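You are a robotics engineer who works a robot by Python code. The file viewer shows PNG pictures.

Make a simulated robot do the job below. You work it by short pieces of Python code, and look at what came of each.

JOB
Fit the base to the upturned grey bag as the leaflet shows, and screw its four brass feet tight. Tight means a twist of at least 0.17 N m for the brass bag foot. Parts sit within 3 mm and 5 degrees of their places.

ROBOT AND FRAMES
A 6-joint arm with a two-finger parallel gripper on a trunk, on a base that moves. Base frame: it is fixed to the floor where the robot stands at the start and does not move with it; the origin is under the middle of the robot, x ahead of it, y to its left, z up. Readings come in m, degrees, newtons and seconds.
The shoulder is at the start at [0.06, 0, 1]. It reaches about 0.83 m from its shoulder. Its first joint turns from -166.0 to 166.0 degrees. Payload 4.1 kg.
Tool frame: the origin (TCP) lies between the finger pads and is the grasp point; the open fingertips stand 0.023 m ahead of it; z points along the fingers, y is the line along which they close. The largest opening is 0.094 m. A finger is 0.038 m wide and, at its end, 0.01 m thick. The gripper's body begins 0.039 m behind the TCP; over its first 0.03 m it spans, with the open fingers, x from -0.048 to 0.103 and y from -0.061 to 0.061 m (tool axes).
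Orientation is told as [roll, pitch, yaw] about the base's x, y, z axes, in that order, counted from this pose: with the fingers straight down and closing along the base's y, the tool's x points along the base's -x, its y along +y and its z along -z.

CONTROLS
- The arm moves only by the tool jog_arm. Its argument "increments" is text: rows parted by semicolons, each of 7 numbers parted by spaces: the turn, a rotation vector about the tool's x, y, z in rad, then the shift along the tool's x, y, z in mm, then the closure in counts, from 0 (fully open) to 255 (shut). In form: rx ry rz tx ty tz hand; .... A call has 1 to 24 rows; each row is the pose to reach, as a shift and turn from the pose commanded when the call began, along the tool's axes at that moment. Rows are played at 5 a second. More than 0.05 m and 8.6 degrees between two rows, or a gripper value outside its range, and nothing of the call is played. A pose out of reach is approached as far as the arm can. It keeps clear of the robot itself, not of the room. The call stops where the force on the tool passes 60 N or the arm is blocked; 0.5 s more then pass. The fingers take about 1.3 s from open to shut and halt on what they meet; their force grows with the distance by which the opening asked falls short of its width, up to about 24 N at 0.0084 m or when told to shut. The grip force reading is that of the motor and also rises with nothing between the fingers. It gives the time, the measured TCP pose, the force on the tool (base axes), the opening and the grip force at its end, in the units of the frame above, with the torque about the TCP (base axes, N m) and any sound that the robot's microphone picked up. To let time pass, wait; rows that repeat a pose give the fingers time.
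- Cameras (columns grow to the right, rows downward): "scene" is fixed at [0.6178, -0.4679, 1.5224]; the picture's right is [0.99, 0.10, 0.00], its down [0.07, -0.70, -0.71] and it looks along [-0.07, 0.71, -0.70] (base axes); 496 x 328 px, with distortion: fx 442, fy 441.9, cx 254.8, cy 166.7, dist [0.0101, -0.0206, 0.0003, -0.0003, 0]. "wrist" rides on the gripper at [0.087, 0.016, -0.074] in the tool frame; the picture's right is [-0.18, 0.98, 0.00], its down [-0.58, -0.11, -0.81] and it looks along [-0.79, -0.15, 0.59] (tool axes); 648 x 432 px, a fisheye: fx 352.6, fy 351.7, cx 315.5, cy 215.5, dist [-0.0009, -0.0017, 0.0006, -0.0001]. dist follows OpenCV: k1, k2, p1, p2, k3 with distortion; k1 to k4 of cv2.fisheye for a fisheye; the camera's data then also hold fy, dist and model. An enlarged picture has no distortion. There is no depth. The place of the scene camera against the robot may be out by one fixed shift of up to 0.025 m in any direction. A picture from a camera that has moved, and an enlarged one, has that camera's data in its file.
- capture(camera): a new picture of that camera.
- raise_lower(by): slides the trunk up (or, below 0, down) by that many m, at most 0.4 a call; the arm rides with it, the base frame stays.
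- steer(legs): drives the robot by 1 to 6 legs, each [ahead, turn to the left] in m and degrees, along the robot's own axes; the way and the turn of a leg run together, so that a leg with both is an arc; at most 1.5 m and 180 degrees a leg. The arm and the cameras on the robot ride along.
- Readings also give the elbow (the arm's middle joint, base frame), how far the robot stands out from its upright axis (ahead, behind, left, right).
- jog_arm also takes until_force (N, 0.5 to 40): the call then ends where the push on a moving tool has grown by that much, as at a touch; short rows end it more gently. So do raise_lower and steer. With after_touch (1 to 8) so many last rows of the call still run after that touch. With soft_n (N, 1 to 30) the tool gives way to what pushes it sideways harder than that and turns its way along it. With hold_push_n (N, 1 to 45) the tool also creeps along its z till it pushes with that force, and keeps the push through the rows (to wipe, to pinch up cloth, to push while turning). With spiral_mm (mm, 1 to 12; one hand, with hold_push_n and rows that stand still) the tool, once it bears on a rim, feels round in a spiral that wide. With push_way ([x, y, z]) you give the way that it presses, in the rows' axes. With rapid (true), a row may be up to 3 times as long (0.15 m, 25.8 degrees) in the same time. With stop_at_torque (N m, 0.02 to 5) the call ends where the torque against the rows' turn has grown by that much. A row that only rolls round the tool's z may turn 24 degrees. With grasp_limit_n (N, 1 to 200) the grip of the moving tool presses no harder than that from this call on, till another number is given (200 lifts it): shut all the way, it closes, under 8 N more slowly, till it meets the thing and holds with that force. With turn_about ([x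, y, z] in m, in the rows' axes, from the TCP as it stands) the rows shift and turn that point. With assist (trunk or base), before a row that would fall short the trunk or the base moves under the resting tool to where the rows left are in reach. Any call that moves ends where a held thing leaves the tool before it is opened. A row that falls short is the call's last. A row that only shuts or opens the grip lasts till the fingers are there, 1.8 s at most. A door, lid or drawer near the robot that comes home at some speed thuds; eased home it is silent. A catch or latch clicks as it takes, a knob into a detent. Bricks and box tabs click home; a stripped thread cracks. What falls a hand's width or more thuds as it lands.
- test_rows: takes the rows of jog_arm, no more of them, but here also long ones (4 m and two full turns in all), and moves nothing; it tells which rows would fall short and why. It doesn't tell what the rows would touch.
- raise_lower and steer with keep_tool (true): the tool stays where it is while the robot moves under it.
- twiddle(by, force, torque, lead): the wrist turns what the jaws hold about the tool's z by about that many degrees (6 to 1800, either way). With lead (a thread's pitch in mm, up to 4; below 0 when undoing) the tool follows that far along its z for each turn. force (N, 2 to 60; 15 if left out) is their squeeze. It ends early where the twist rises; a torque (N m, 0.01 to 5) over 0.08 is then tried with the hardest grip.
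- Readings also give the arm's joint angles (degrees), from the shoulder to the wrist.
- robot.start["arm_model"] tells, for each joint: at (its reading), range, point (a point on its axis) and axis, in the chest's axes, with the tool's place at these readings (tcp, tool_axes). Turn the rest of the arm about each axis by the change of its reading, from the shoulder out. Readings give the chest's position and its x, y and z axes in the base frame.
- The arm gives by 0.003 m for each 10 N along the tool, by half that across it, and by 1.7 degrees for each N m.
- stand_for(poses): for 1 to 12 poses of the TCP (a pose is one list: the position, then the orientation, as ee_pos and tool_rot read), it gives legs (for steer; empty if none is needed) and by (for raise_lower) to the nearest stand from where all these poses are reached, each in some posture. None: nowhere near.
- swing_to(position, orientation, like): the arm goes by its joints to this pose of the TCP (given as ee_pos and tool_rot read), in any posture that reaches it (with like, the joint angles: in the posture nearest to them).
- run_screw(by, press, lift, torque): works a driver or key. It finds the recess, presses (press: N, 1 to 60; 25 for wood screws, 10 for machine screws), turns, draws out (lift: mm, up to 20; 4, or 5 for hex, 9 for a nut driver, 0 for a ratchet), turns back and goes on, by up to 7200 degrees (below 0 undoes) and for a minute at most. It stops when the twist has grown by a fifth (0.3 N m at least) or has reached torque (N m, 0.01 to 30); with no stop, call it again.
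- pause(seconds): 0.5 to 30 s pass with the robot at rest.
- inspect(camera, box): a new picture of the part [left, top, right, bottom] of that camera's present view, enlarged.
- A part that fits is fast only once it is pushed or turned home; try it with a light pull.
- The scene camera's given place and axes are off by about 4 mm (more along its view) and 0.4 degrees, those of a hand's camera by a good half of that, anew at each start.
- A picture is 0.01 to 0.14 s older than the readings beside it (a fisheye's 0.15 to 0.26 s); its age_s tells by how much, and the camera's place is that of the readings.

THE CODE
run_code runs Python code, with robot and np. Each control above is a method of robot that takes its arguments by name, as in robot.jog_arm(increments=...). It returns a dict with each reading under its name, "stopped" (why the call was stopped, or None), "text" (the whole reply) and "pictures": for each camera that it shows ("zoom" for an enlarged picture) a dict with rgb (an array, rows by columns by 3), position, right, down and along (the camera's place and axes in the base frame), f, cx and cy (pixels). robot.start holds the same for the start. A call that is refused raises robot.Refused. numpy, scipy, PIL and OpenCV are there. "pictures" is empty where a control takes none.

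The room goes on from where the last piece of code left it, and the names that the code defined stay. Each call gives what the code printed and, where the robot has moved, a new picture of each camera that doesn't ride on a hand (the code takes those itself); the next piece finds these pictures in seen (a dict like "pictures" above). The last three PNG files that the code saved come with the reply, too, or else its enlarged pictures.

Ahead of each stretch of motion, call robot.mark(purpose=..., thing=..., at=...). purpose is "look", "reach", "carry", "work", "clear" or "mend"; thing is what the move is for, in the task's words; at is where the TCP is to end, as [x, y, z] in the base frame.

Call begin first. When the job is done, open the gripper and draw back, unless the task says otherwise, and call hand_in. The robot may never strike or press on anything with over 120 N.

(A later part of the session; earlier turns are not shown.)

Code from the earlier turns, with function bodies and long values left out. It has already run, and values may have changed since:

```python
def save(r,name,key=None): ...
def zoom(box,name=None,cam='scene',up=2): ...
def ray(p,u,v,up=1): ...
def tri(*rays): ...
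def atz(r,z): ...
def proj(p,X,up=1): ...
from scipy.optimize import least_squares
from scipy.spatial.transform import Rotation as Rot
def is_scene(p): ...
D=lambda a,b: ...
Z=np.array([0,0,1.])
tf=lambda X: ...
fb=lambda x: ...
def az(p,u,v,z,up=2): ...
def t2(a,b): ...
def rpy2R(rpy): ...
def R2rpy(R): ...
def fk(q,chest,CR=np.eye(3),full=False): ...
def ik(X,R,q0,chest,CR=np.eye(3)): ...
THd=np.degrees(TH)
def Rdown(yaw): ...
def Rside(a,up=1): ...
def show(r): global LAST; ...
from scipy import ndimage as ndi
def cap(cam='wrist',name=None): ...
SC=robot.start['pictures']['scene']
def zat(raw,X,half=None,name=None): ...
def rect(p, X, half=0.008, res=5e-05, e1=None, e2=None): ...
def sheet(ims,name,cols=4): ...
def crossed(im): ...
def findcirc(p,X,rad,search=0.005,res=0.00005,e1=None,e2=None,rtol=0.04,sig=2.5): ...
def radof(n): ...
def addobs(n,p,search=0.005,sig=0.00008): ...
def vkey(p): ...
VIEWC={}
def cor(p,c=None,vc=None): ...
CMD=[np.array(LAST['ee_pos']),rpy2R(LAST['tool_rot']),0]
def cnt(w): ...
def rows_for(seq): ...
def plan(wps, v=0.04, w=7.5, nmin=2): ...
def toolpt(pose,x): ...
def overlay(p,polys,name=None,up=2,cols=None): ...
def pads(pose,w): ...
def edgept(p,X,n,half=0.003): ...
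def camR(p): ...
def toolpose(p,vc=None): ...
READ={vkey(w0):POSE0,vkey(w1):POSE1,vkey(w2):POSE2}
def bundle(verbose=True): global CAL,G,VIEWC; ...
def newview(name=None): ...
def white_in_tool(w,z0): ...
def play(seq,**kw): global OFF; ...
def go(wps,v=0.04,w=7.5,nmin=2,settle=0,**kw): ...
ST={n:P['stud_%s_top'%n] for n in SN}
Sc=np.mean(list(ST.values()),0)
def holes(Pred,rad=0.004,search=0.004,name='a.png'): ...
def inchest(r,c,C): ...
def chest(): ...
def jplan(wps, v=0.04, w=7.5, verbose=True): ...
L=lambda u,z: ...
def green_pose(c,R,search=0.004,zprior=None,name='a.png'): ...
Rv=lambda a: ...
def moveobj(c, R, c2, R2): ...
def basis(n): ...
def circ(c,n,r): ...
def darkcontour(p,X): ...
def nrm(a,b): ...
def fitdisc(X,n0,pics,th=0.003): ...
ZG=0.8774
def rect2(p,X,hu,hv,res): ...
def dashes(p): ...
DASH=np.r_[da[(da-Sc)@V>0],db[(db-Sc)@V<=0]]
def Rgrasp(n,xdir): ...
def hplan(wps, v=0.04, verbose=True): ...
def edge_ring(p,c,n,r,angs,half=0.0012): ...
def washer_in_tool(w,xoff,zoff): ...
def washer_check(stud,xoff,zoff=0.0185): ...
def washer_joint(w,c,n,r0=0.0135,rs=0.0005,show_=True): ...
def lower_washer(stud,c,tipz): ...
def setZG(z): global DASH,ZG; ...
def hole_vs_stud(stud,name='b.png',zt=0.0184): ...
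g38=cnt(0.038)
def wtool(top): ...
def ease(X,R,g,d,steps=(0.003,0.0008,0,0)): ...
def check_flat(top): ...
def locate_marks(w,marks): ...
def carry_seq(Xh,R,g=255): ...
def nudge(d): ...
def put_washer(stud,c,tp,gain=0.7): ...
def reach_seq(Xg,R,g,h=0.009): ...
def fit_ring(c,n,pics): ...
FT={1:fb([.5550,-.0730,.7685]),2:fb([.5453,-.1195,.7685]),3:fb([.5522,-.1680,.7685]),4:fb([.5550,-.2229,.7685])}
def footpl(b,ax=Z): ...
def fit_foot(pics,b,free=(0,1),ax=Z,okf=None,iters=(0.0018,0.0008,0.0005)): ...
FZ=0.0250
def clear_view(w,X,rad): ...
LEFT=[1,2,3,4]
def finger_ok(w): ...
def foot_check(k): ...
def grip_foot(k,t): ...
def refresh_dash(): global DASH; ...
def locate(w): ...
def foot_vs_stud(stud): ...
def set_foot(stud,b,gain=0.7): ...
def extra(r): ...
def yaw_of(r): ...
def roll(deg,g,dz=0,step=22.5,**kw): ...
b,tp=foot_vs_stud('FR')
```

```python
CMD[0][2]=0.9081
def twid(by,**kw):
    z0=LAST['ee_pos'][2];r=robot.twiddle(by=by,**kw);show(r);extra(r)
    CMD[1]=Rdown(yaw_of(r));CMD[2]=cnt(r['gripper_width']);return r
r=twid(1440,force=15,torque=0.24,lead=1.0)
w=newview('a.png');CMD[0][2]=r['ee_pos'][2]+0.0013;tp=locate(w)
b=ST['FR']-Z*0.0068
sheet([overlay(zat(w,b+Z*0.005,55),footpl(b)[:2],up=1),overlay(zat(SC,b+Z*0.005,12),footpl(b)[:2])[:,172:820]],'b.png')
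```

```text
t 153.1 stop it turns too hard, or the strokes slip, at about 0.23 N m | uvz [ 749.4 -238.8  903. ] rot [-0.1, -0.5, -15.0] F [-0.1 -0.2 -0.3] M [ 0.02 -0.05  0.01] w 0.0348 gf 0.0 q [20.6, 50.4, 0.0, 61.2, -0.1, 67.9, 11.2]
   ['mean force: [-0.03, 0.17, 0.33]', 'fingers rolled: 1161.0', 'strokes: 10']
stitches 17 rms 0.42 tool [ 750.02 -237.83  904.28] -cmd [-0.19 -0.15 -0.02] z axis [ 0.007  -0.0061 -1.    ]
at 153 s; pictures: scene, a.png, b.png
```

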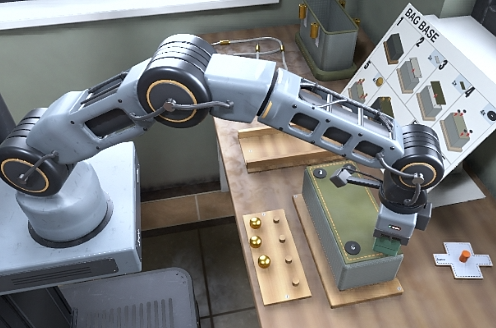

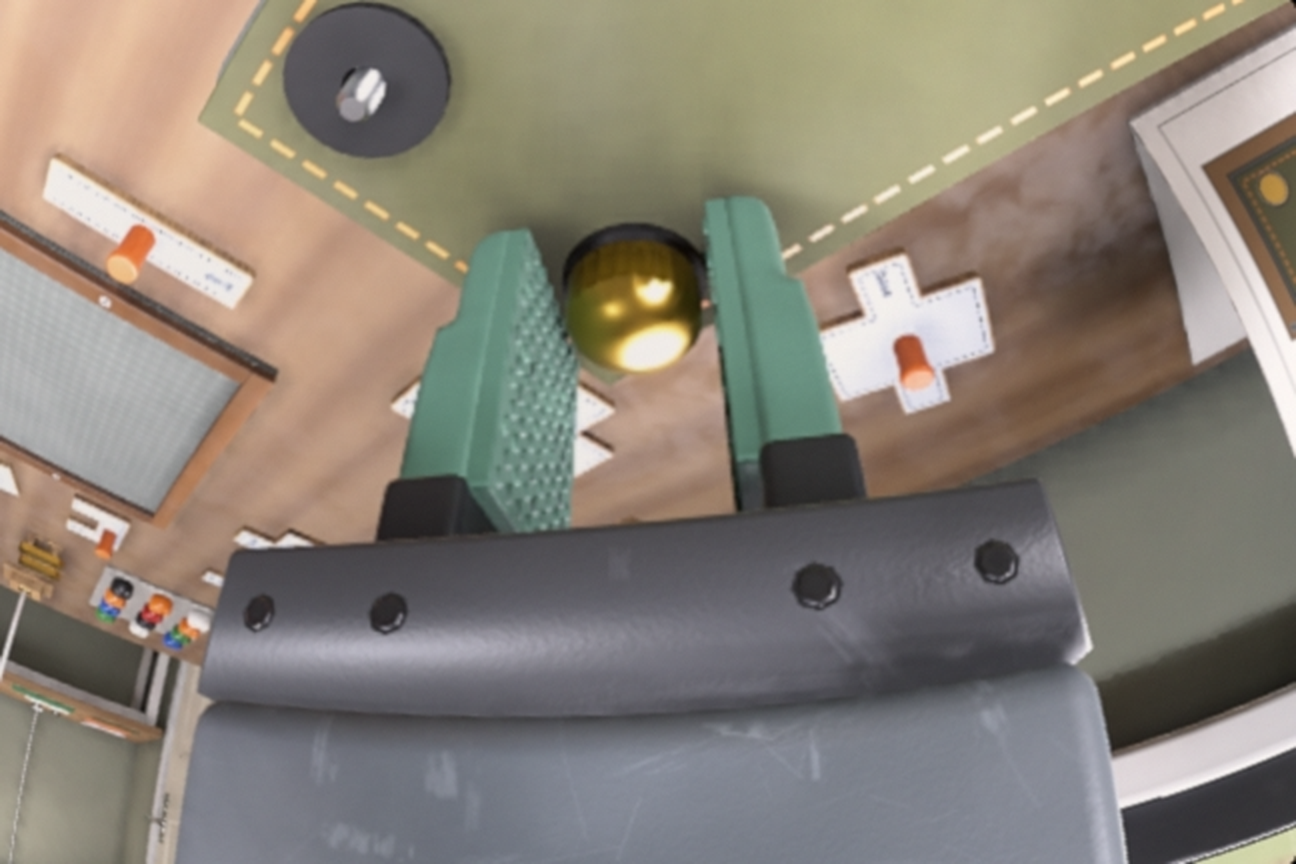

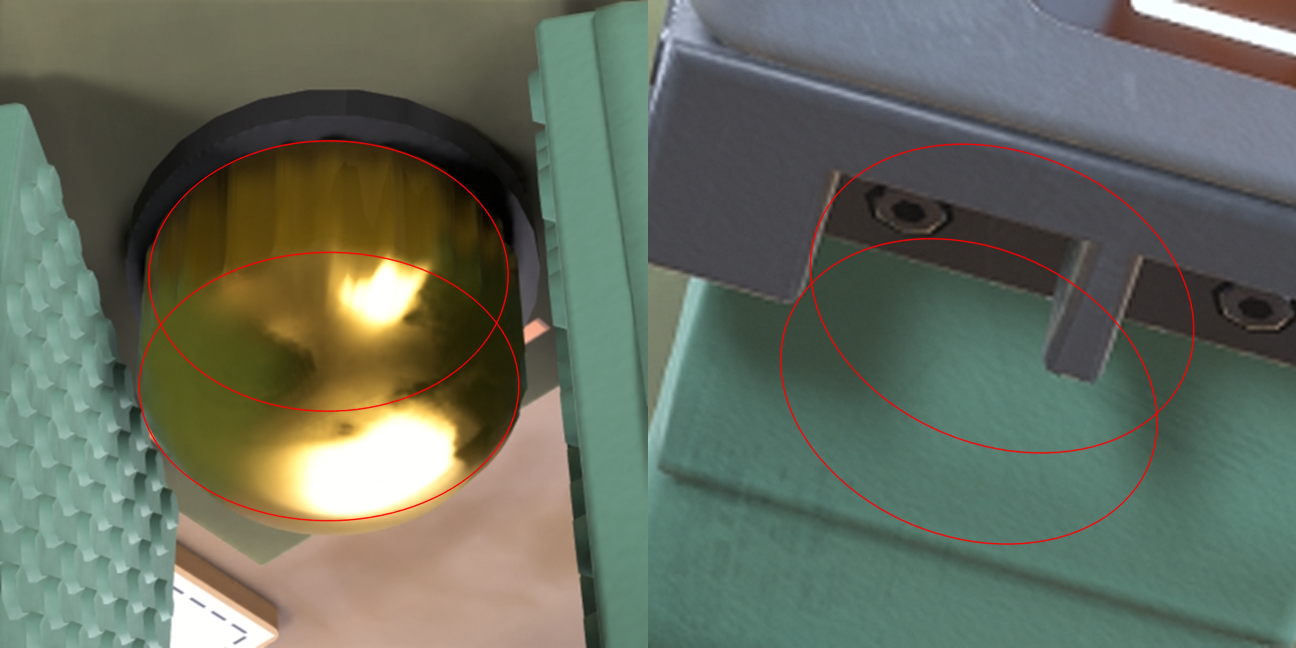

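```python
CMD[0]=tp[0].copy();CMD[1]=Rdown(yaw_of(LAST))
def reach_foot(k):
    Xg=FT[k]+Z*FZ;c0=CMD[0].copy();a=tf(c0);b=tf(Xg);top=a[2]+0.045;R=Rdown(90);y0=(R2rpy(CMD[1])[2]-THd+LAST['joint angles'][6]+LAST['joint angles'][0]+180)%360-180-LAST['joint angles'][6]-LAST['joint angles'][0]
    Ry=lambda f:Rdown(y0+(90-y0)*f)
    wps=[(c0+Z*0.026,Ry(0.08),g38),(fb([a[0]-0.035,a[1]*0.85+b[1]*0.15,top]),Ry(0.25),g38),(fb([0.615,a[1]*0.35+b[1]*0.65,top-0.02]),Ry(0.65),g38),(Xg+Z*0.06,R,g38),(Xg+Z*0.021,R,g38)]
    seq=plan(wps,v=0.035)+ease(Xg+Z*0.012,R,g38,Z)
    tx=robot.test_rows(increments=rows_for(seq[:24]))['text'];print(round(y0),len(seq),tx);assert tx.startswith('every')
    robot.mark(purpose='reach',thing='brass foot',at=list(Xg));play(seq);return foot_check(k)
t=reach_foot(1)
f=zat(SC,ST['FR'],12);fit_foot([f],ST['FR']-Z*0.0068,(2,));overlay(f,[],'c.png');
```

```text
-32 23 every row is in reach
t 157.8 stop None | uvz [556.2 -73.8 802.3] rot [-0.5, 0.2, 107.3] F [ 0.4 -0.2 -0.4] M [0.03 0.01 0.02] w 0.0379 gf 0.0 q [7.2, 26.6, 0.0, 126.1, -0.5, 26.9, -97.4]
   read-cmd [ 1.01 -0.57 -3.95] [-0.2  -0.5  -0.08] ["joints allow a turn about the tool's z of: [270.0, -70.0]"]
foot [554.86 -73.54 769.25] grow -0.17 med 0.08 48
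res [-0.1  0.3  0.1 -0.5 -0.   0.3] tool [556.01 -73.67 805.2 ] -cmd [ 0.85 -0.49 -1.05] foot base in tool [-0.55  1.18 35.94]
foot [ 749.87 -238.02  880.66] grow 0.03 med 0.07 48
at 158 s; pictures: scene, a.png, b.png, c.png
```

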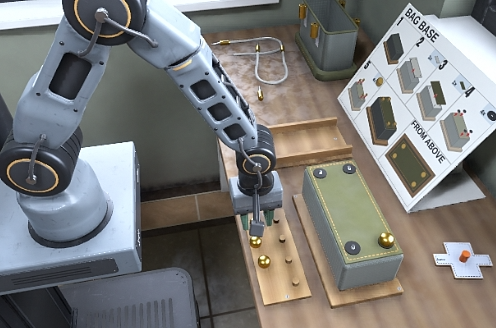

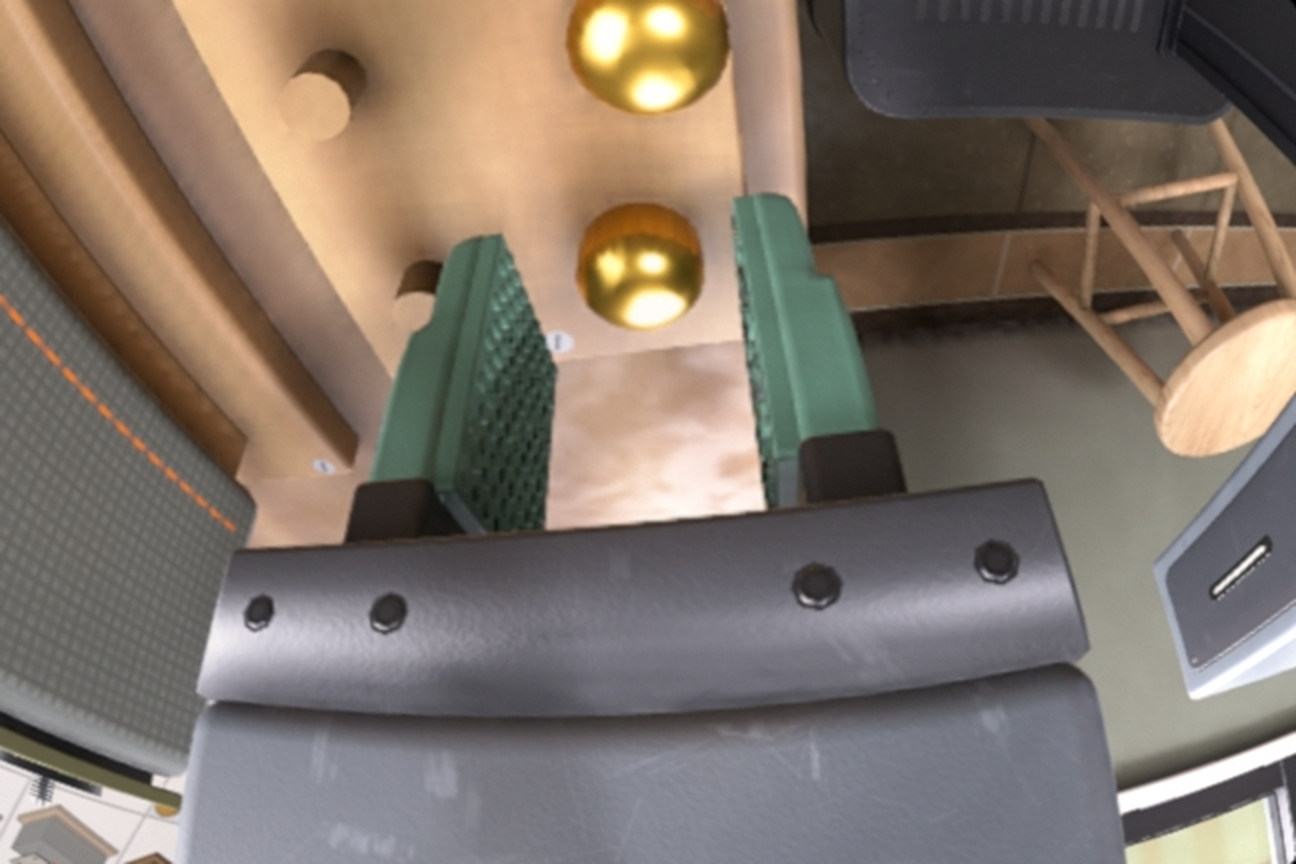

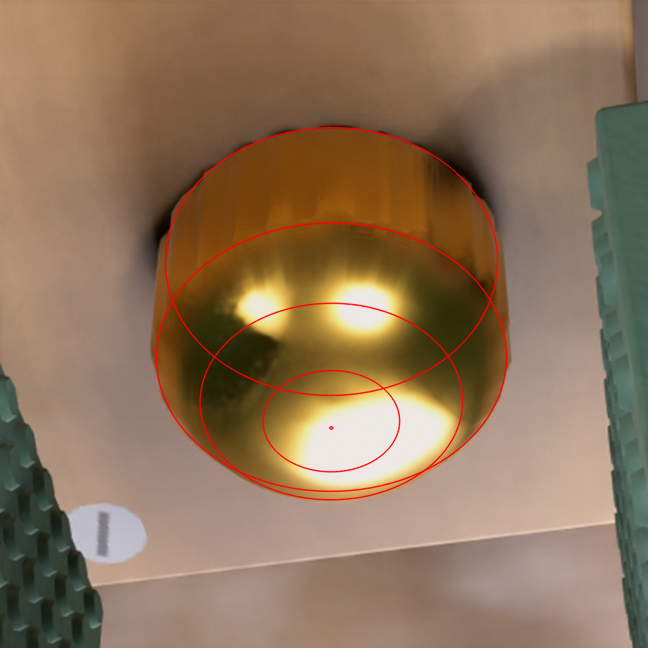

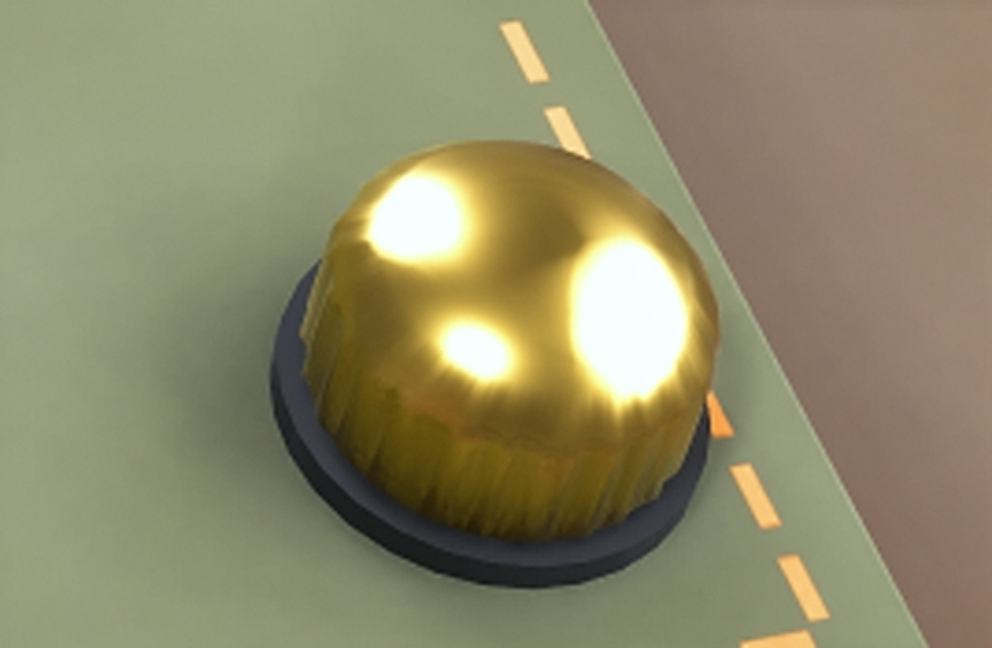

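```python
def grip_foot(k):
    tp=toolpose(newview());CMD[0]=tp[0]-Z*0.0006;CMD[1]=rpy2R(LAST['tool_rot'])
    r=go([(FT[k]+Z*FZ,Rdown(90),None)],v=0.005,until_force=3)
    if not r['stopped']: r=play([(CMD[0],CMD[1],255)],grasp_limit_n=20)
    return foot_check(k)
FTL=grip_foot(1)
```

```text
t 158.9 stop None | uvz [556.  -74.  793.2] rot [0.0, 0.2, 107.3] F [ 0.8 -0.9  0.4] M [ 0.02  0.04 -0.03] w 0.0379 gf 0.1 q [7.2, 28.3, 0.0, 125.8, -0.5, 26.0, -97.4]
   read-cmd [ 0.83 -0.83 -1.05] [-0.2   0.   -0.09] ["joints allow a turn about the tool's z of: [270.0, -70.0]"]
t 160.1 stop None | uvz [555.8 -73.9 792.9] rot [0.1, 0.2, 107.3] F [0.2 0.7 0. ] M [ 0.   -0.02  0.02] w 0.0223 gf 18.5 q [7.2, 28.3, 0.0, 125.8, -0.5, 25.9, -97.4]
   read-cmd [ 0.64 -0.77 -1.35] [-0.2   0.1  -0.09] ['mean force: [0.19, -0.06, 0.31]', "joints allow a turn about the tool's z of: [270.0, -70.0]"]
foot [554.76 -72.03 769.25] grow -0.03 med 0.05 24
res [-0.3  0.3  0.2  0.2 -0.2 -0.2  0.3 -0.2] tool [555.07 -73.58 794.69] -cmd [-0.09 -0.4   0.44] foot base in tool [-0.53 -0.15 25.44]
at 160 s; pictures: scene, a.png, b.png
```

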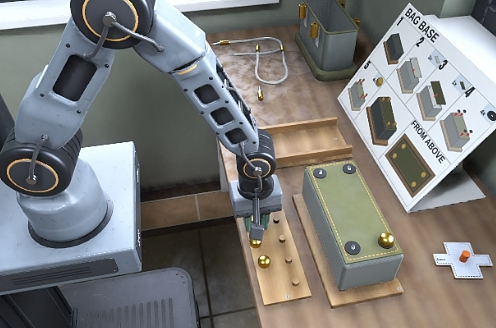

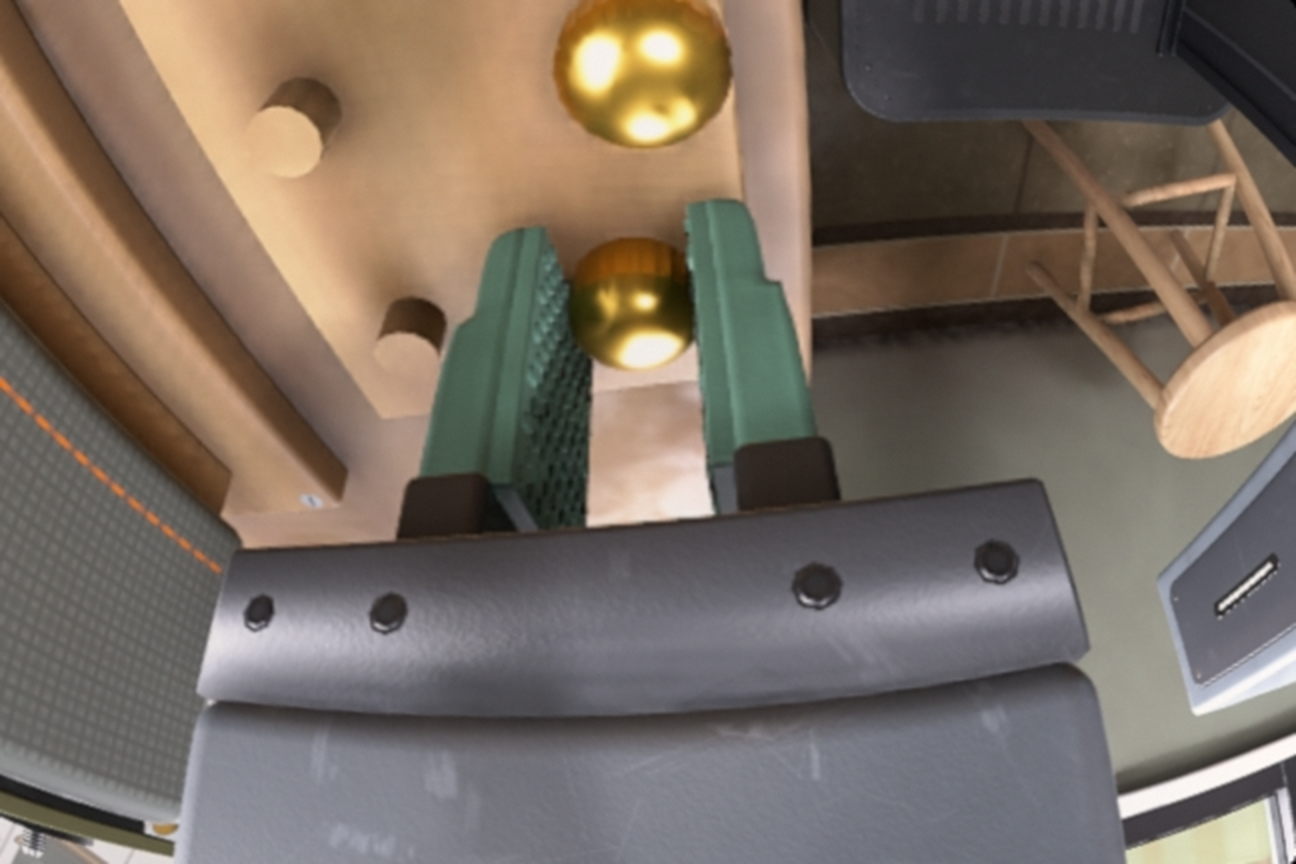

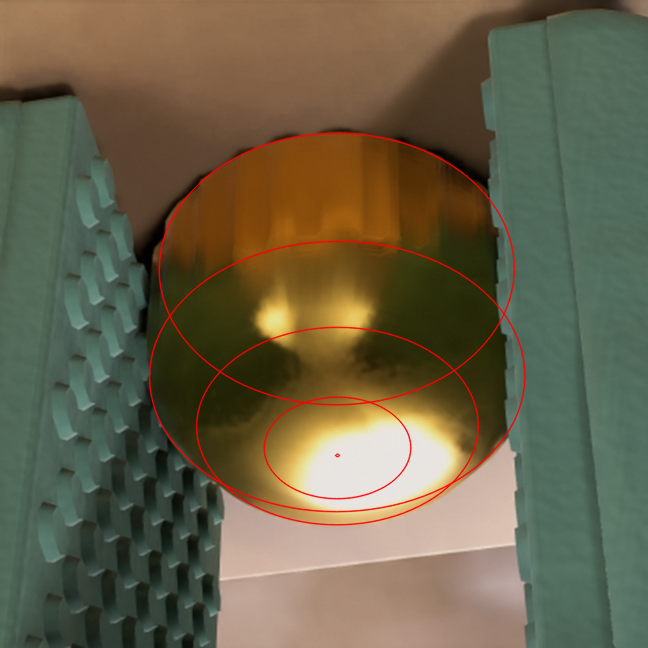

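```python
LEFT.remove(1);refresh_dash()
def carry_foot(stud,yaw):
    R=Rdown(yaw);Xh=ST[stud]+Z*0.003-R@FTL;c0=CMD[0].copy();a=tf(c0);b=tf(Xh);top=b[2]+0.024;Ry=lambda f:Rdown(90+(yaw-90)*f)
    wps=[(c0+Z*0.022,None,255),(fb([a[0]+0.025,a[1]*0.85+b[1]*0.15,0.88]),Ry(0.25),255),(fb([0.63,(a[1]+b[1])/2,top-0.002+0.008*(b[0]>0.72)]),Ry(0.55),255)]
    if b[0]>0.72: wps.append((fb([0.685,a[1]*0.25+b[1]*0.75,top+0.014]),Ry(0.75),255))
    wps+=[(fb([b[0]-0.014,b[1],top]),Ry(0.95),255),(Xh+Z*0.008,R,255)]
    seq=plan(wps,v=0.033)+ease(Xh,R,255,Z)
    tx=robot.test_rows(increments=rows_for(seq))['text'];print(len(seq),tx);assert tx.startswith('every')
    robot.mark(purpose='carry',thing='brass foot',at=list(Xh-Z*0.0055));play(seq);return foot_vs_stud(stud)
b,tp=carry_foot('NL',150)
```

```text
panel moved [-0.01 -0.02 -0.01] 83
14 every row is in reach
t 163.0 stop None | uvz [689.4 -57.9 913.4] rot [0.3, 0.0, 167.4] F [-0.8 -0.5 -1.7] M [ 0.    0.   -0.01] w 0.0223 gf 17.7 q [3.3, 31.1, 0.0, 92.6, -0.2, 56.4, -153.9]
   read-cmd [-0.8   0.8  -2.17] [-0.26  0.15  0.01] ["joints allow a turn about the tool's z of: [320.0, -10.0]"]
stitches 17 rms 0.35 tool [690.05 -57.89 915.69] -cmd [-0.14  0.84  0.12] z axis [-0.0047 -0.0012 -1.    ]
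foot [689.54 -57.57 890.26] grow 0.1 med 0.04 24
foot base - stud top [-0.26  0.76  3.12] shift in hand [0.02 0.05 0.  ]
at 163 s; pictures: scene, b.png
```

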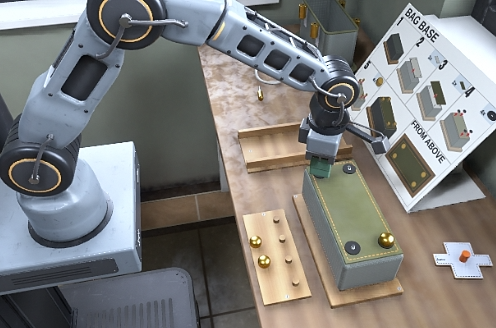

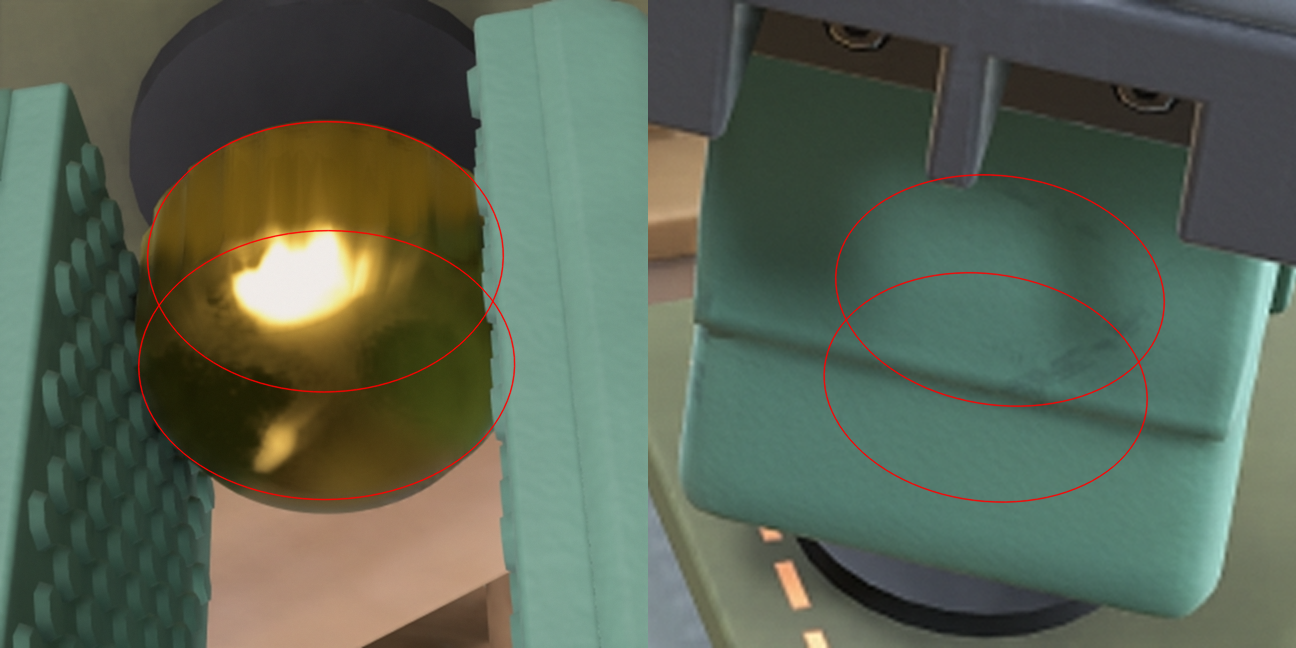

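```python
b,tp=set_foot('NL',b,0.8)
```

```text
t 164.4 stop stopped in row 5: the force on the tool changed by as much as was asked; the commanded pose now lies on the row's line, as far along as the tool got | uvz [691.8 -59.7 911. ] rot [0.2, 0.0, 167.4] F [0.2 1.1 0.5] M [-0.01  0.01  0.01] w 0.0223 gf 18.2 q [3.5, 31.6, 0.0, 92.5, -0.2, 56.1, -154.0]
["joints allow a turn about the tool's z of: [320.0, -10.0]", "stopped in row 5: the force on the tool changed by as much as was asked; the commanded pose now lies on the row's line, as far along as the tool got"]
   cmd now [690.3925 -59.3354 913.1778]
stitches 17 rms 0.42 tool [691.21 -59.37 912.22] -cmd [ 0.82 -0.04 -0.96] z axis [-0.0041 -0.0024 -1.    ]
foot [690.72 -59.07 886.78] grow 0.09 med 0.04 24
foot base - stud top [ 0.91 -0.74 -0.35] shift in hand [0.01 0.03 0.  ]
at 164 s; pictures: scene, b.png
```

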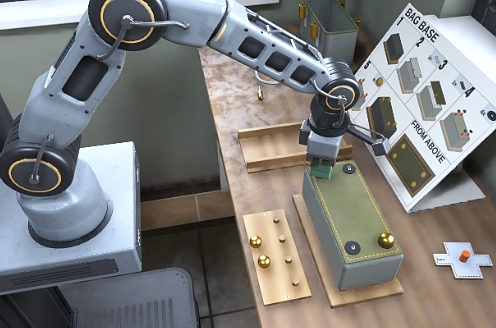

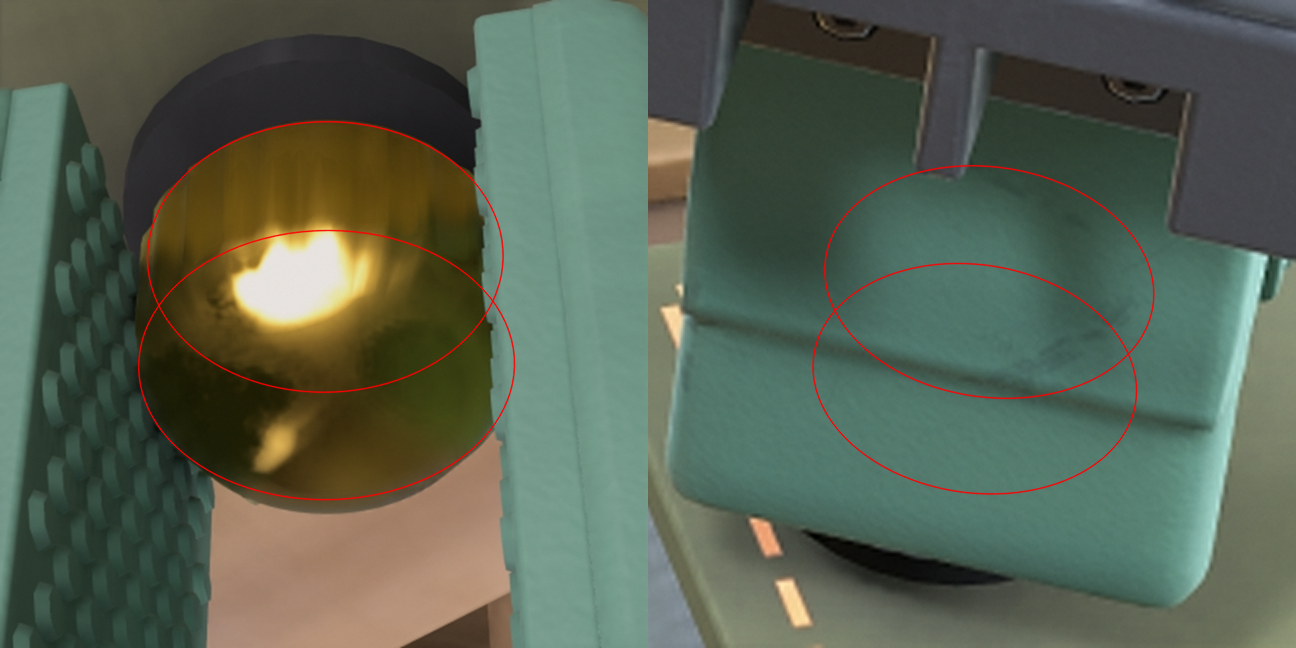

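```python
def reset_foot(stud,b,gain=0.8):
    d=(ST[stud]-b)*gain;d[2]=0;c0=CMD[0].copy()
    r=play([(c0+d+Z*z*1e-3,CMD[1],255) for z in(0.4,0,-1,-2.3,-3.6,-5)],until_force=4)
    return foot_vs_stud(stud)
b,tp=reset_foot('NL',b)
```

```text
t 166.4 stop stopped in row 6: the force on the tool changed by as much as was asked; the commanded pose now lies on the row's line, as far along as the tool got | uvz [690.2 -56.9 908.4] rot [0.2, 0.0, 167.4] F [1.2 1.  0.9] M [0.03 0.01 0.  ] w 0.0223 gf 17.8 q [3.3, 31.6, 0.0, 92.9, -0.2, 55.6, -153.9]
["joints allow a turn about the tool's z of: [320.0, -10.0]", "stopped in row 6: the force on the tool changed by as much as was asked; the commanded pose now lies on the row's line, as far along as the tool got"]
   cmd now [689.6612 -58.7415 910.5658]
stitches 16 rms 0.35 tool [690.12 -58.19 909.83] -cmd [ 0.46  0.55 -0.74] z axis [-0.0024 -0.0011 -1.    ]
foot [689.81 -57.98 884.39] grow 0.06 med 0.04 24
foot base - stud top [ 0.    0.35 -2.74] shift in hand [ 0.19  0.07 -0.  ]
at 166 s; pictures: scene, b.png
```

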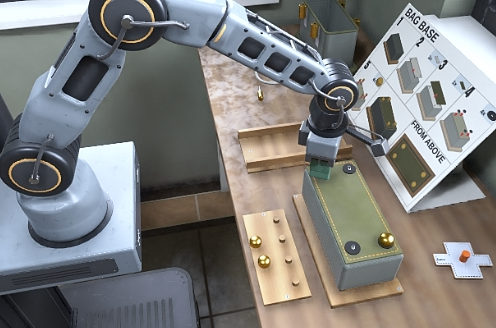

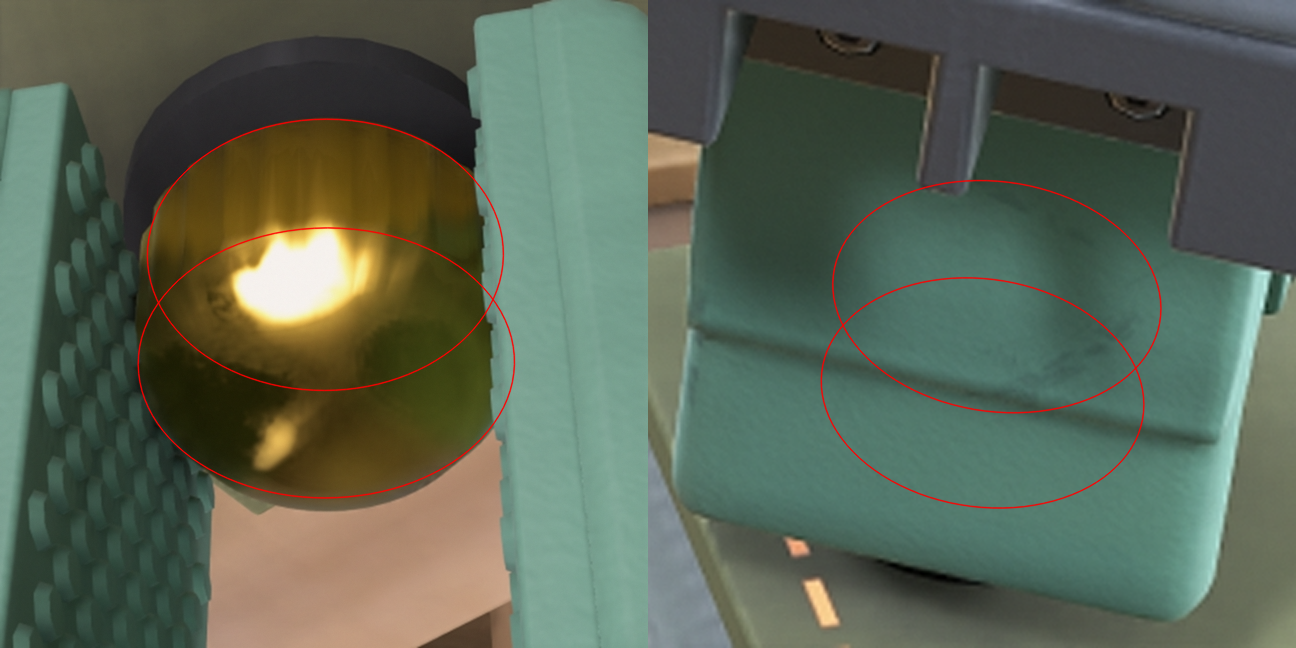

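```python
robot.mark(purpose='work',thing='brass foot',at=list(CMD[0]-Z*0.004))
r=roll(315,255,hold_push_n=4,stop_at_torque=0.15)
CMD[0][2]-=0.0015
b,tp=foot_vs_stud('NL')
```

```text
t 169.8 stop None | uvz [688.5 -58.1 907.5] rot [-0.1, 0.0, -147.7] F [0.4 2.9 2.9] M [-0.04  0.01  0.02] w 0.0223 gf 18.9 q [3.5, 31.6, 0.0, 93.0, 0.1, 55.4, 160.8]
   ["joints allow a turn about the tool's z of: [10.0, -330.0]"]
   rolled 314.7
stitches 1 rms 0.03 tool [687.53 -56.77 909.18] -cmd [-2.13  1.97  0.12] z axis [-0.0018  0.0018 -1.    ]
foot [687.12 -56.74 883.74] grow 0.06 med 0.04 24
foot base - stud top [-2.68  1.59 -3.39] shift in hand [ 0.17  0.08 -0.  ]
at 170 s; pictures: scene, b.png
```

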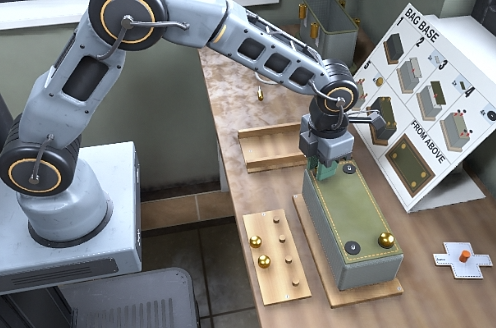

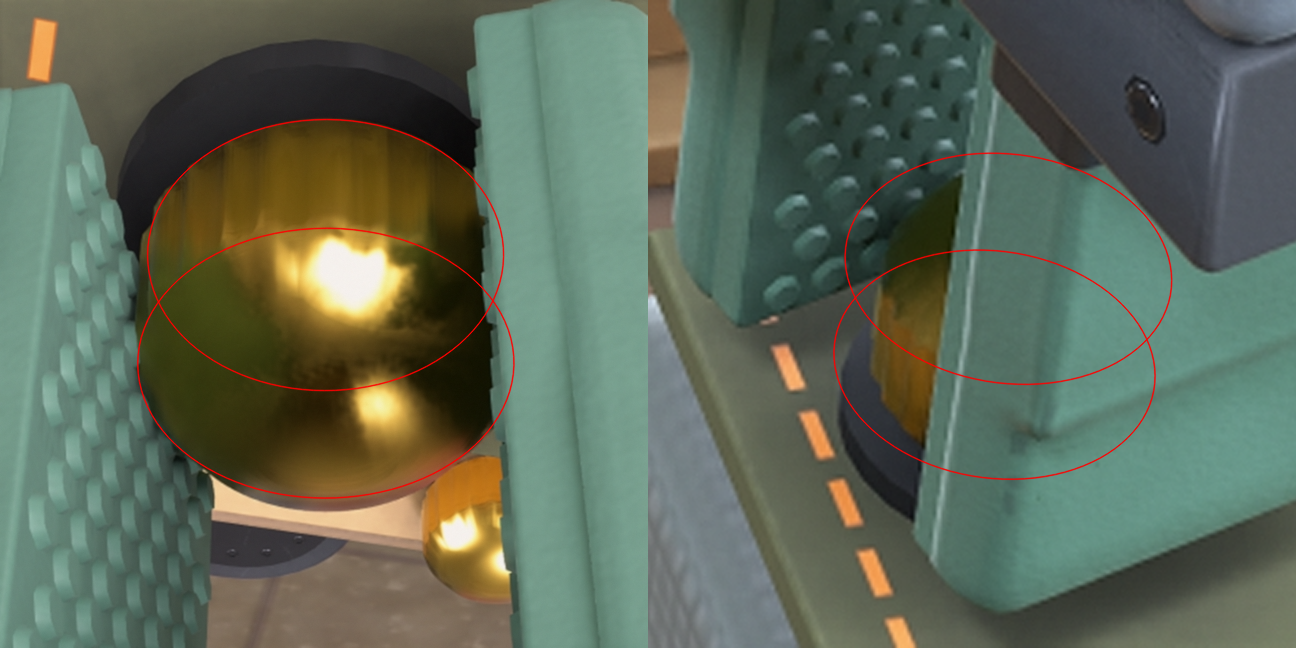

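```python
g32=cnt(0.032)
def wind_back(deg,d=(0,0,0)):
    X=CMD[0]+fb(np.array(d)*1e-3);t=CMD[1].T@(X-CMD[0])*1e3;n=int(np.ceil(deg/22.5));sh='%.3f %.3f %.3f'%tuple(t)
    rows=(['0 0 0 %s %d'%(sh,CMD[2])] if np.any(d) else [])+['0 0 0 %s %d'%(sh,g32)]+['0 0 %.5f %s %d'%(-np.radians(deg*i/n),sh,g32) for i in range(1,n+1)]
    rows+=rows[-1:]*2
    r=robot.jog_arm(increments='; '.join(rows));show(r);extra(r)
    CMD[:]=[X,CMD[1]@Rot.from_euler('z',-deg,degrees=True).as_matrix(),g32];return r
def foot_on_stud(stud):
    w=newview();tp=locate(w);b=ST[stud].copy();b[2]=tp[0][2]-0.025;f=zat(w,b+Z*0.007,55)
    b=fit_foot([f],b,(2,),okf=finger_ok(w));print('foot base z',round(b[2]*1e3,2),'in tool',((b-tp[0])@tp[1]*1e3).round(2));overlay(f,footpl(b)[:2],'b.png',1);return b,tp
r=wind_back(315,(0,0.4,1.3));b,tp=foot_on_stud('NL')
```

```text
t 173.8 stop None | uvz [688.3 -58.3 907. ] rot [0.3, 0.2, 167.5] F [ 0.2 -0.5 -0.2] M [ 0.02 -0.02 -0.01] w 0.032 gf 0.1 q [3.3, 31.6, 0.0, 93.1, -0.4, 55.3, -153.9]
   ['mean force: [-0.16, 0.34, -0.1]', "joints allow a turn about the tool's z of: [320.0, -10.0]"]
stitches 2 rms 2.41 tool [689.44 -57.79 911.76] -cmd [-0.22  0.55  1.4 ] z axis [-0.0002 -0.0027 -1.    ]
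foot [689.8  -58.33 887.92] grow -0.11 med 0.33 48
foot base z 887.92 in tool [ 0.56  0.23 23.84]
at 174 s; pictures: scene, b.png
```

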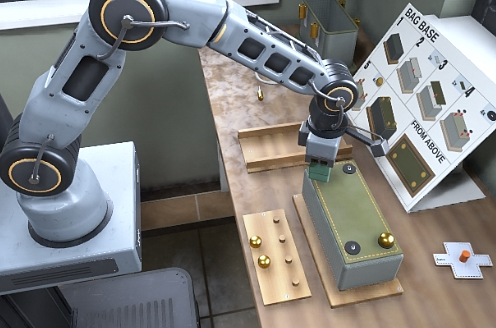

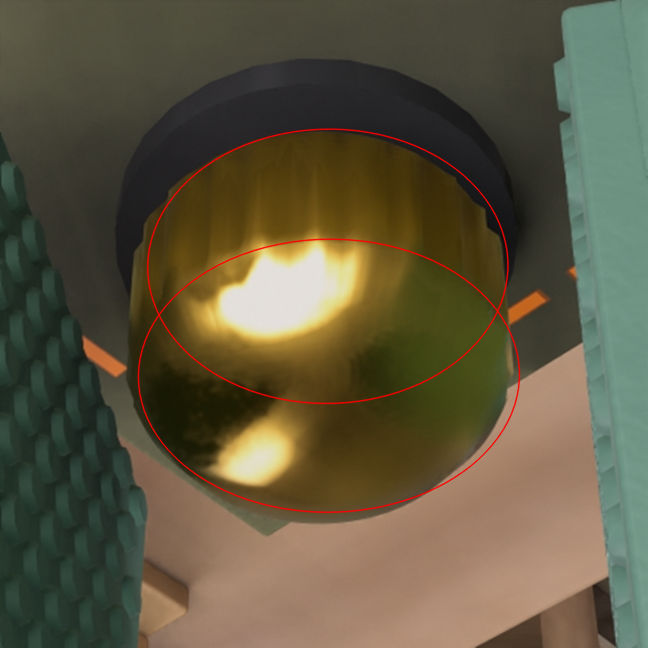

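```python
def locate(w,yawsearch=0):
    k=vkey(w);zs=[zoom(b,None,'wrist') for b in([100,0,330,200],[310,0,540,200])];VIEWC.pop(k,None)
    t0=toolpose(w)[0];g=CMD[0].copy();g[2]=READ[k][0][2]+0.0015
    def e_of(a):
        rv=Z*np.radians(a);return np.r_[g+Rot.from_rotvec(rv).apply(w['position']-t0)-w['position'],rv]
    VIEWC[k]=e_of(0);a=0
    if yawsearch:
        d=np.concatenate([dashes_all(p) for p in zs]);As=np.arange(-yawsearch,yawsearch,0.25)
        sc=[np.exp(-(np.linalg.norm((g+Rot.from_euler('z',x,degrees=True).apply(d-g))[:,None]-DASH,axis=2).min(1)/0.0015)**2).sum() for x in As];a=As[np.argmax(sc)];VIEWC[k]=e_of(a)
    M=[]
    for p in zs:
        for d in dashes(p)[0]:
            i=np.linalg.norm(DASH-d,axis=1).argmin()
            if np.linalg.norm(DASH[i]-d)<0.0034: M.append((p,DASH[i],proj(cor(p),d)))
    def res(e):
        qs={id(p):cor(p,None,{k:e}) for p in zs}
        r=[(proj(qs[id(p)],X)-uv)*((X-p['position'])@p['along'])/p['f']/0.00008 for p,X,uv in M]
        return np.r_[np.ravel(r),(toolpose(w,{k:e})[0]-g)/0.002,e[3:]/[0.003,0.003,1 if yawsearch else 0.003]]
    e=VIEWC[k]
    for it in range(2):
        s=least_squares(res,e,x_scale=0.001,loss='soft_l1',f_scale=0.7);e=s.x;er=np.hypot(*s.fun[:2*len(M)].reshape(-1,2).T);M=[m for m,x in zip(M,er) if x<1.5]
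    VIEWC[k]=e;tp=toolpose(w)
    print('stitches',len(M),'rms',er.mean().round(2),'lag yaw',np.degrees(e[5]).round(1),'tool',(tf(tp[0])*1e3).round(2),'-cmd',(tf(tp[0]-CMD[0])*1e3).round(2),'z axis',tf(tp[1][:,2]).round(4));return tp
def dashes_all(p):
    im,W=rect2(p,np.r_[Sc[:2],ZG],0.065,0.13,0.0001)
    f=ndi.gaussian_filter(im[...,0].astype(float),2);bg=ndi.grey_opening(f,size=(25,25));t=(f-bg)/(bg+20)
    lab,n=ndi.label((t>0.2)&(im[...,0]>im[...,2].astype(int)+8));out=[]
    for i,sl in enumerate(ndi.find_objects(lab)):
        h,w_=sl[0].stop-sl[0].start,sl[1].stop-sl[1].start
        if 30<max(h,w_)<56 and 6<min(h,w_)<28: out.append(W[sl][lab[sl]==i+1].mean(0))
    return np.array(out).reshape(-1,3)
def foot_on_stud(stud):
    w=newview();tp=locate(w,14);b=ST[stud].copy();b[2]=tp[0][2]-0.025;f=zat(w,b+Z*0.007,55)
    b=fit_foot([f],b,(2,),okf=finger_ok(w));print('foot base z',round(b[2]*1e3,2),'in tool',((b-tp[0])@tp[1]*1e3).round(2));overlay(f,footpl(b)[:2],'b.png',1);return b,tp
b,tp=foot_on_stud('NL')
```

```text
stitches 16 rms 0.39 lag yaw -2.3 tool [690.   -58.67 908.53] -cmd [ 0.34 -0.33 -1.84] z axis [-0.0019 -0.0028 -1.    ]
foot [689.8  -58.33 883.71] grow 0.03 med 0.14 48
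foot base z 883.71 in tool [-0.34 -0.27 24.82]
at 174 s; pictures: b.png
```

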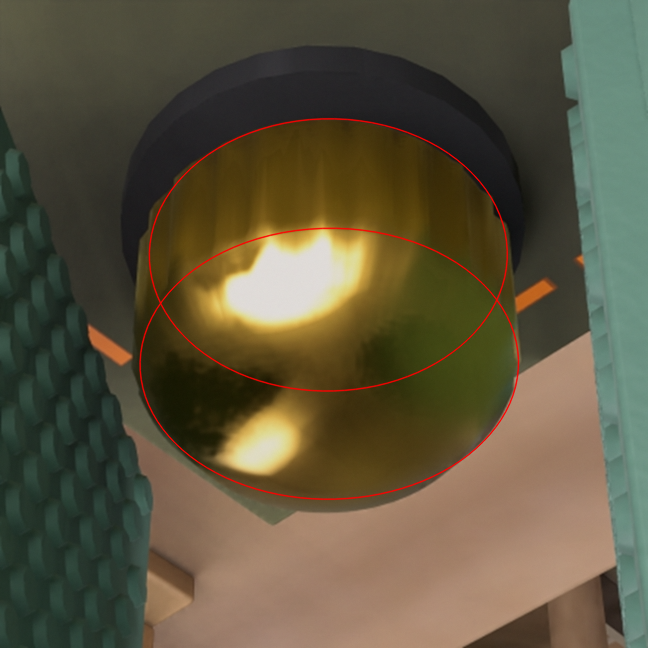

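```python
CMD[0]=tp[0].copy()
def regrip(stud,tp=None,force=10,dz=0):
    X=CMD[0]+Z*dz*1e-3
    if tp is not None:
        d=ST[stud]-(tp[0]+tp[1][:,2]*0.02);d[2]=0;X=X+d*0.7
    rows=([(X,CMD[1],255)] if np.linalg.norm(X-CMD[0])>1e-6 else [])+[(X,CMD[1],255)]
    return play(rows,grasp_limit_n=force)
r=regrip('NL',tp,dz=0.3)
try: r=roll(315,255,dz=0.875,stop_at_torque=0.1)
except robot.Refused as e: print('refused',e)
```

```text
t 175.2 stop None | uvz [688.5 -58.1 908. ] rot [0.2, 0.3, 167.5] F [ 2.  -0.1 -0.6] M [-0.01 -0.03  0.04] w 0.0235 gf 9.3 q [3.3, 31.4, 0.0, 93.2, -0.4, 55.2, -153.8]
   read-cmd [-1.39  0.32 -0.83] [-0.32 -0.16  0.11] ["joints allow a turn about the tool's z of: [320.0, -10.0]"]
t 178.4 stop None | uvz [688.6 -58.1 907.1] rot [-0.2, -0.1, -147.6] F [-0.3 -0.2  0.6] M [-0.01  0.    0.04] w 0.0234 gf 8.8 q [3.5, 31.7, 0.0, 92.9, 0.2, 55.5, 160.7]
   ["joints allow a turn about the tool's z of: [10.0, -330.0]"]
   rolled 314.5
at 178 s; pictures: scene
```

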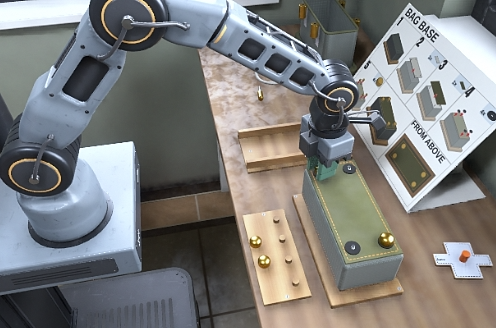

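```python
for i in range(2):
    wind_back(315);b,tp=foot_on_stud('NL')
    if b[2]<0.8816: break
    regrip('NL');r=roll(315,255,dz=0.875,stop_at_torque=0.1)
    if r['stopped']: break
```

```text
t 182.6 stop None | uvz [690.2 -57.1 907.6] rot [0.5, -0.1, 167.8] F [ 0.5 -0.7 -0.5] M [0.01 0.01 0.  ] w 0.0321 gf 0.1 q [3.2, 31.7, 0.0, 93.0, -0.4, 55.6, -154.0]
   ['mean force: [-0.09, -0.05, 0.17]', "joints allow a turn about the tool's z of: [320.0, -10.0]"]
stitches 15 rms 0.36 lag yaw -1.0 tool [689.96 -57.53 908.21] -cmd [0.07 0.86 0.25] z axis [-0.006  -0.0033 -1.    ]
foot [689.8  -58.33 882.81] grow 0.03 med 0.12 48
foot base z 882.81 in tool [ 0.36  0.62 25.4 ]
t 183.8 stop None | uvz [689.8 -57.4 908. ] rot [0.4, 0.0, 167.3] F [-0.4  0.8 -0.2] M [ 0.02 -0.02 -0.01] w 0.0233 gf 8.9 q [3.3, 31.7, 0.0, 93.0, -0.4, 55.5, -153.6]
   read-cmd [-0.14  0.97  0.05] [-0.35  0.2  -0.09] ['mean force: [0.04, 0.56, 0.02]', "joints allow a turn about the tool's z of: [320.0, -10.0]"]
t 187.2 stop None | uvz [689.8 -57.7 905.6] rot [0.0, -0.1, -147.5] F [-0.2  0.2  0.1] M [0.05 0.02 0.03] w 0.0233 gf 8.8 q [3.4, 31.7, 0.0, 93.1, 0.0, 55.3, 160.8]
   ["joints allow a turn about the tool's z of: [10.0, -330.0]"]
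   rolled 314.4
t 191.1 stop None | uvz [690.1 -57.6 905.3] rot [0.2, 0.2, 167.7] F [ 0.8 -0.5  0.4] M [-0.02  0.02 -0.02] w 0.0325 gf 0.1 q [3.3, 31.7, 0.0, 93.2, -0.4, 55.1, -154.1]
   ['mean force: [0.18, 0.25, 0.23]', "joints allow a turn about the tool's z of: [320.0, -10.0]"]
stitches 16 rms 0.4 lag yaw -2.6 tool [690.13 -58.37 907.29] -cmd [0.24 0.03 0.21] z axis [-0.0014 -0.0032 -1.    ]
foot [689.8  -58.33 881.97] grow 0.01 med 0.11 48
foot base z 881.97 in tool [-0.31  0.05 25.32]
t 192.3 stop None | uvz [690.1 -57.6 905.3] rot [0.2, 0.2, 167.7] F [-0.6 -0.   0.2] M [ 0.05 -0.04  0.02] w 0.0233 gf 9.5 q [3.3, 31.8, 0.0, 93.1, -0.4, 55.1, -154.0]
   read-cmd [ 0.22  0.76 -1.78] [-0.27 -0.07  0.31] ['mean force: [-0.14, 0.12, -0.18]', "joints allow a turn about the tool's z of: [320.0, -10.0]"]
t 195.8 stop None | uvz [689.9 -57.8 904.2] rot [0.1, -0.1, -147.8] F [-0.3  0.3  1.8] M [-0.08  0.01 -0.03] w 0.0225 gf 9.0 q [3.4, 32.0, 0.0, 93.0, -0.1, 55.2, 161.2]
   ["joints allow a turn about the tool's z of: [10.0, -330.0]"]
   rolled 315.2
at 196 s; pictures: scene, b.png
```

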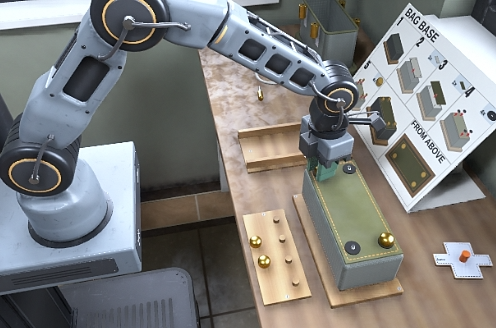

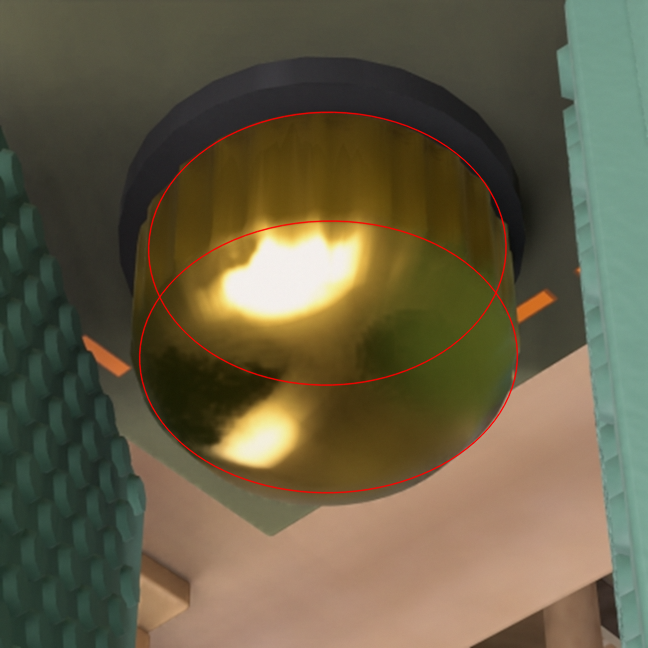

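```python
wind_back(270);b,tp=foot_on_stud('NL')
regrip('NL',force=200)
r=roll(216,255,dz=0.5,step=9,stop_at_torque=0.09)
```

```text
t 199.1 stop None | uvz [689.8 -57.5 904.1] rot [0.2, -0.1, 122.8] F [-0.3 -0.7 -0.1] M [ 0.03 -0.03 -0.03] w 0.0324 gf 0.0 q [3.4, 32.0, 0.0, 93.0, 0.0, 55.2, -109.4]
   ['mean force: [0.67, -0.04, 0.18]', "joints allow a turn about the tool's z of: [280.0, -60.0]"]
stitches 17 rms 0.35 lag yaw -2.6 tool [690.06 -57.98 906.42] -cmd [0.17 0.42 0.21] z axis [-0.0034  0.0014 -1.    ]
foot [689.8  -58.33 881.33] grow 0.03 med 0.07 48
foot base z 881.33 in tool [ 0.34  0.25 25.09]
t 200.1 stop None | uvz [689.6 -57.6 904. ] rot [0.2, -0.1, 122.7] F [-0.7 -0.1  0.2] M [0.06 0.03 0.01] w 0.0228 gf 24.7 q [3.4, 32.0, 0.0, 93.0, 0.0, 55.2, -109.4]
   read-cmd [-0.29  0.81 -2.2 ] [0.04 0.22 0.31] ['mean force: [-0.19, -0.14, 0.01]', "joints allow a turn about the tool's z of: [280.0, -60.0]"]
t 204.8 stop stopped in row 21: the torque grew by the amount asked; the commanded pose is now the measured one | uvz [689.2 -58.6 903.9] rot [-0.2, -0.1, -55.1] F [-0.9  0.9 -0.5] M [-0.02 -0.08 -0.12] w 0.0228 gf 23.8 q [3.4, 32.0, 0.0, 93.0, -0.2, 55.1, 68.5]
   ["joints allow a turn about the tool's z of: [100.0, -240.0]", 'stopped in row 21: the torque grew by the amount asked; the commanded pose is now the measured one']
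   rolled 177.9
at 205 s; pictures: scene, b.png
```

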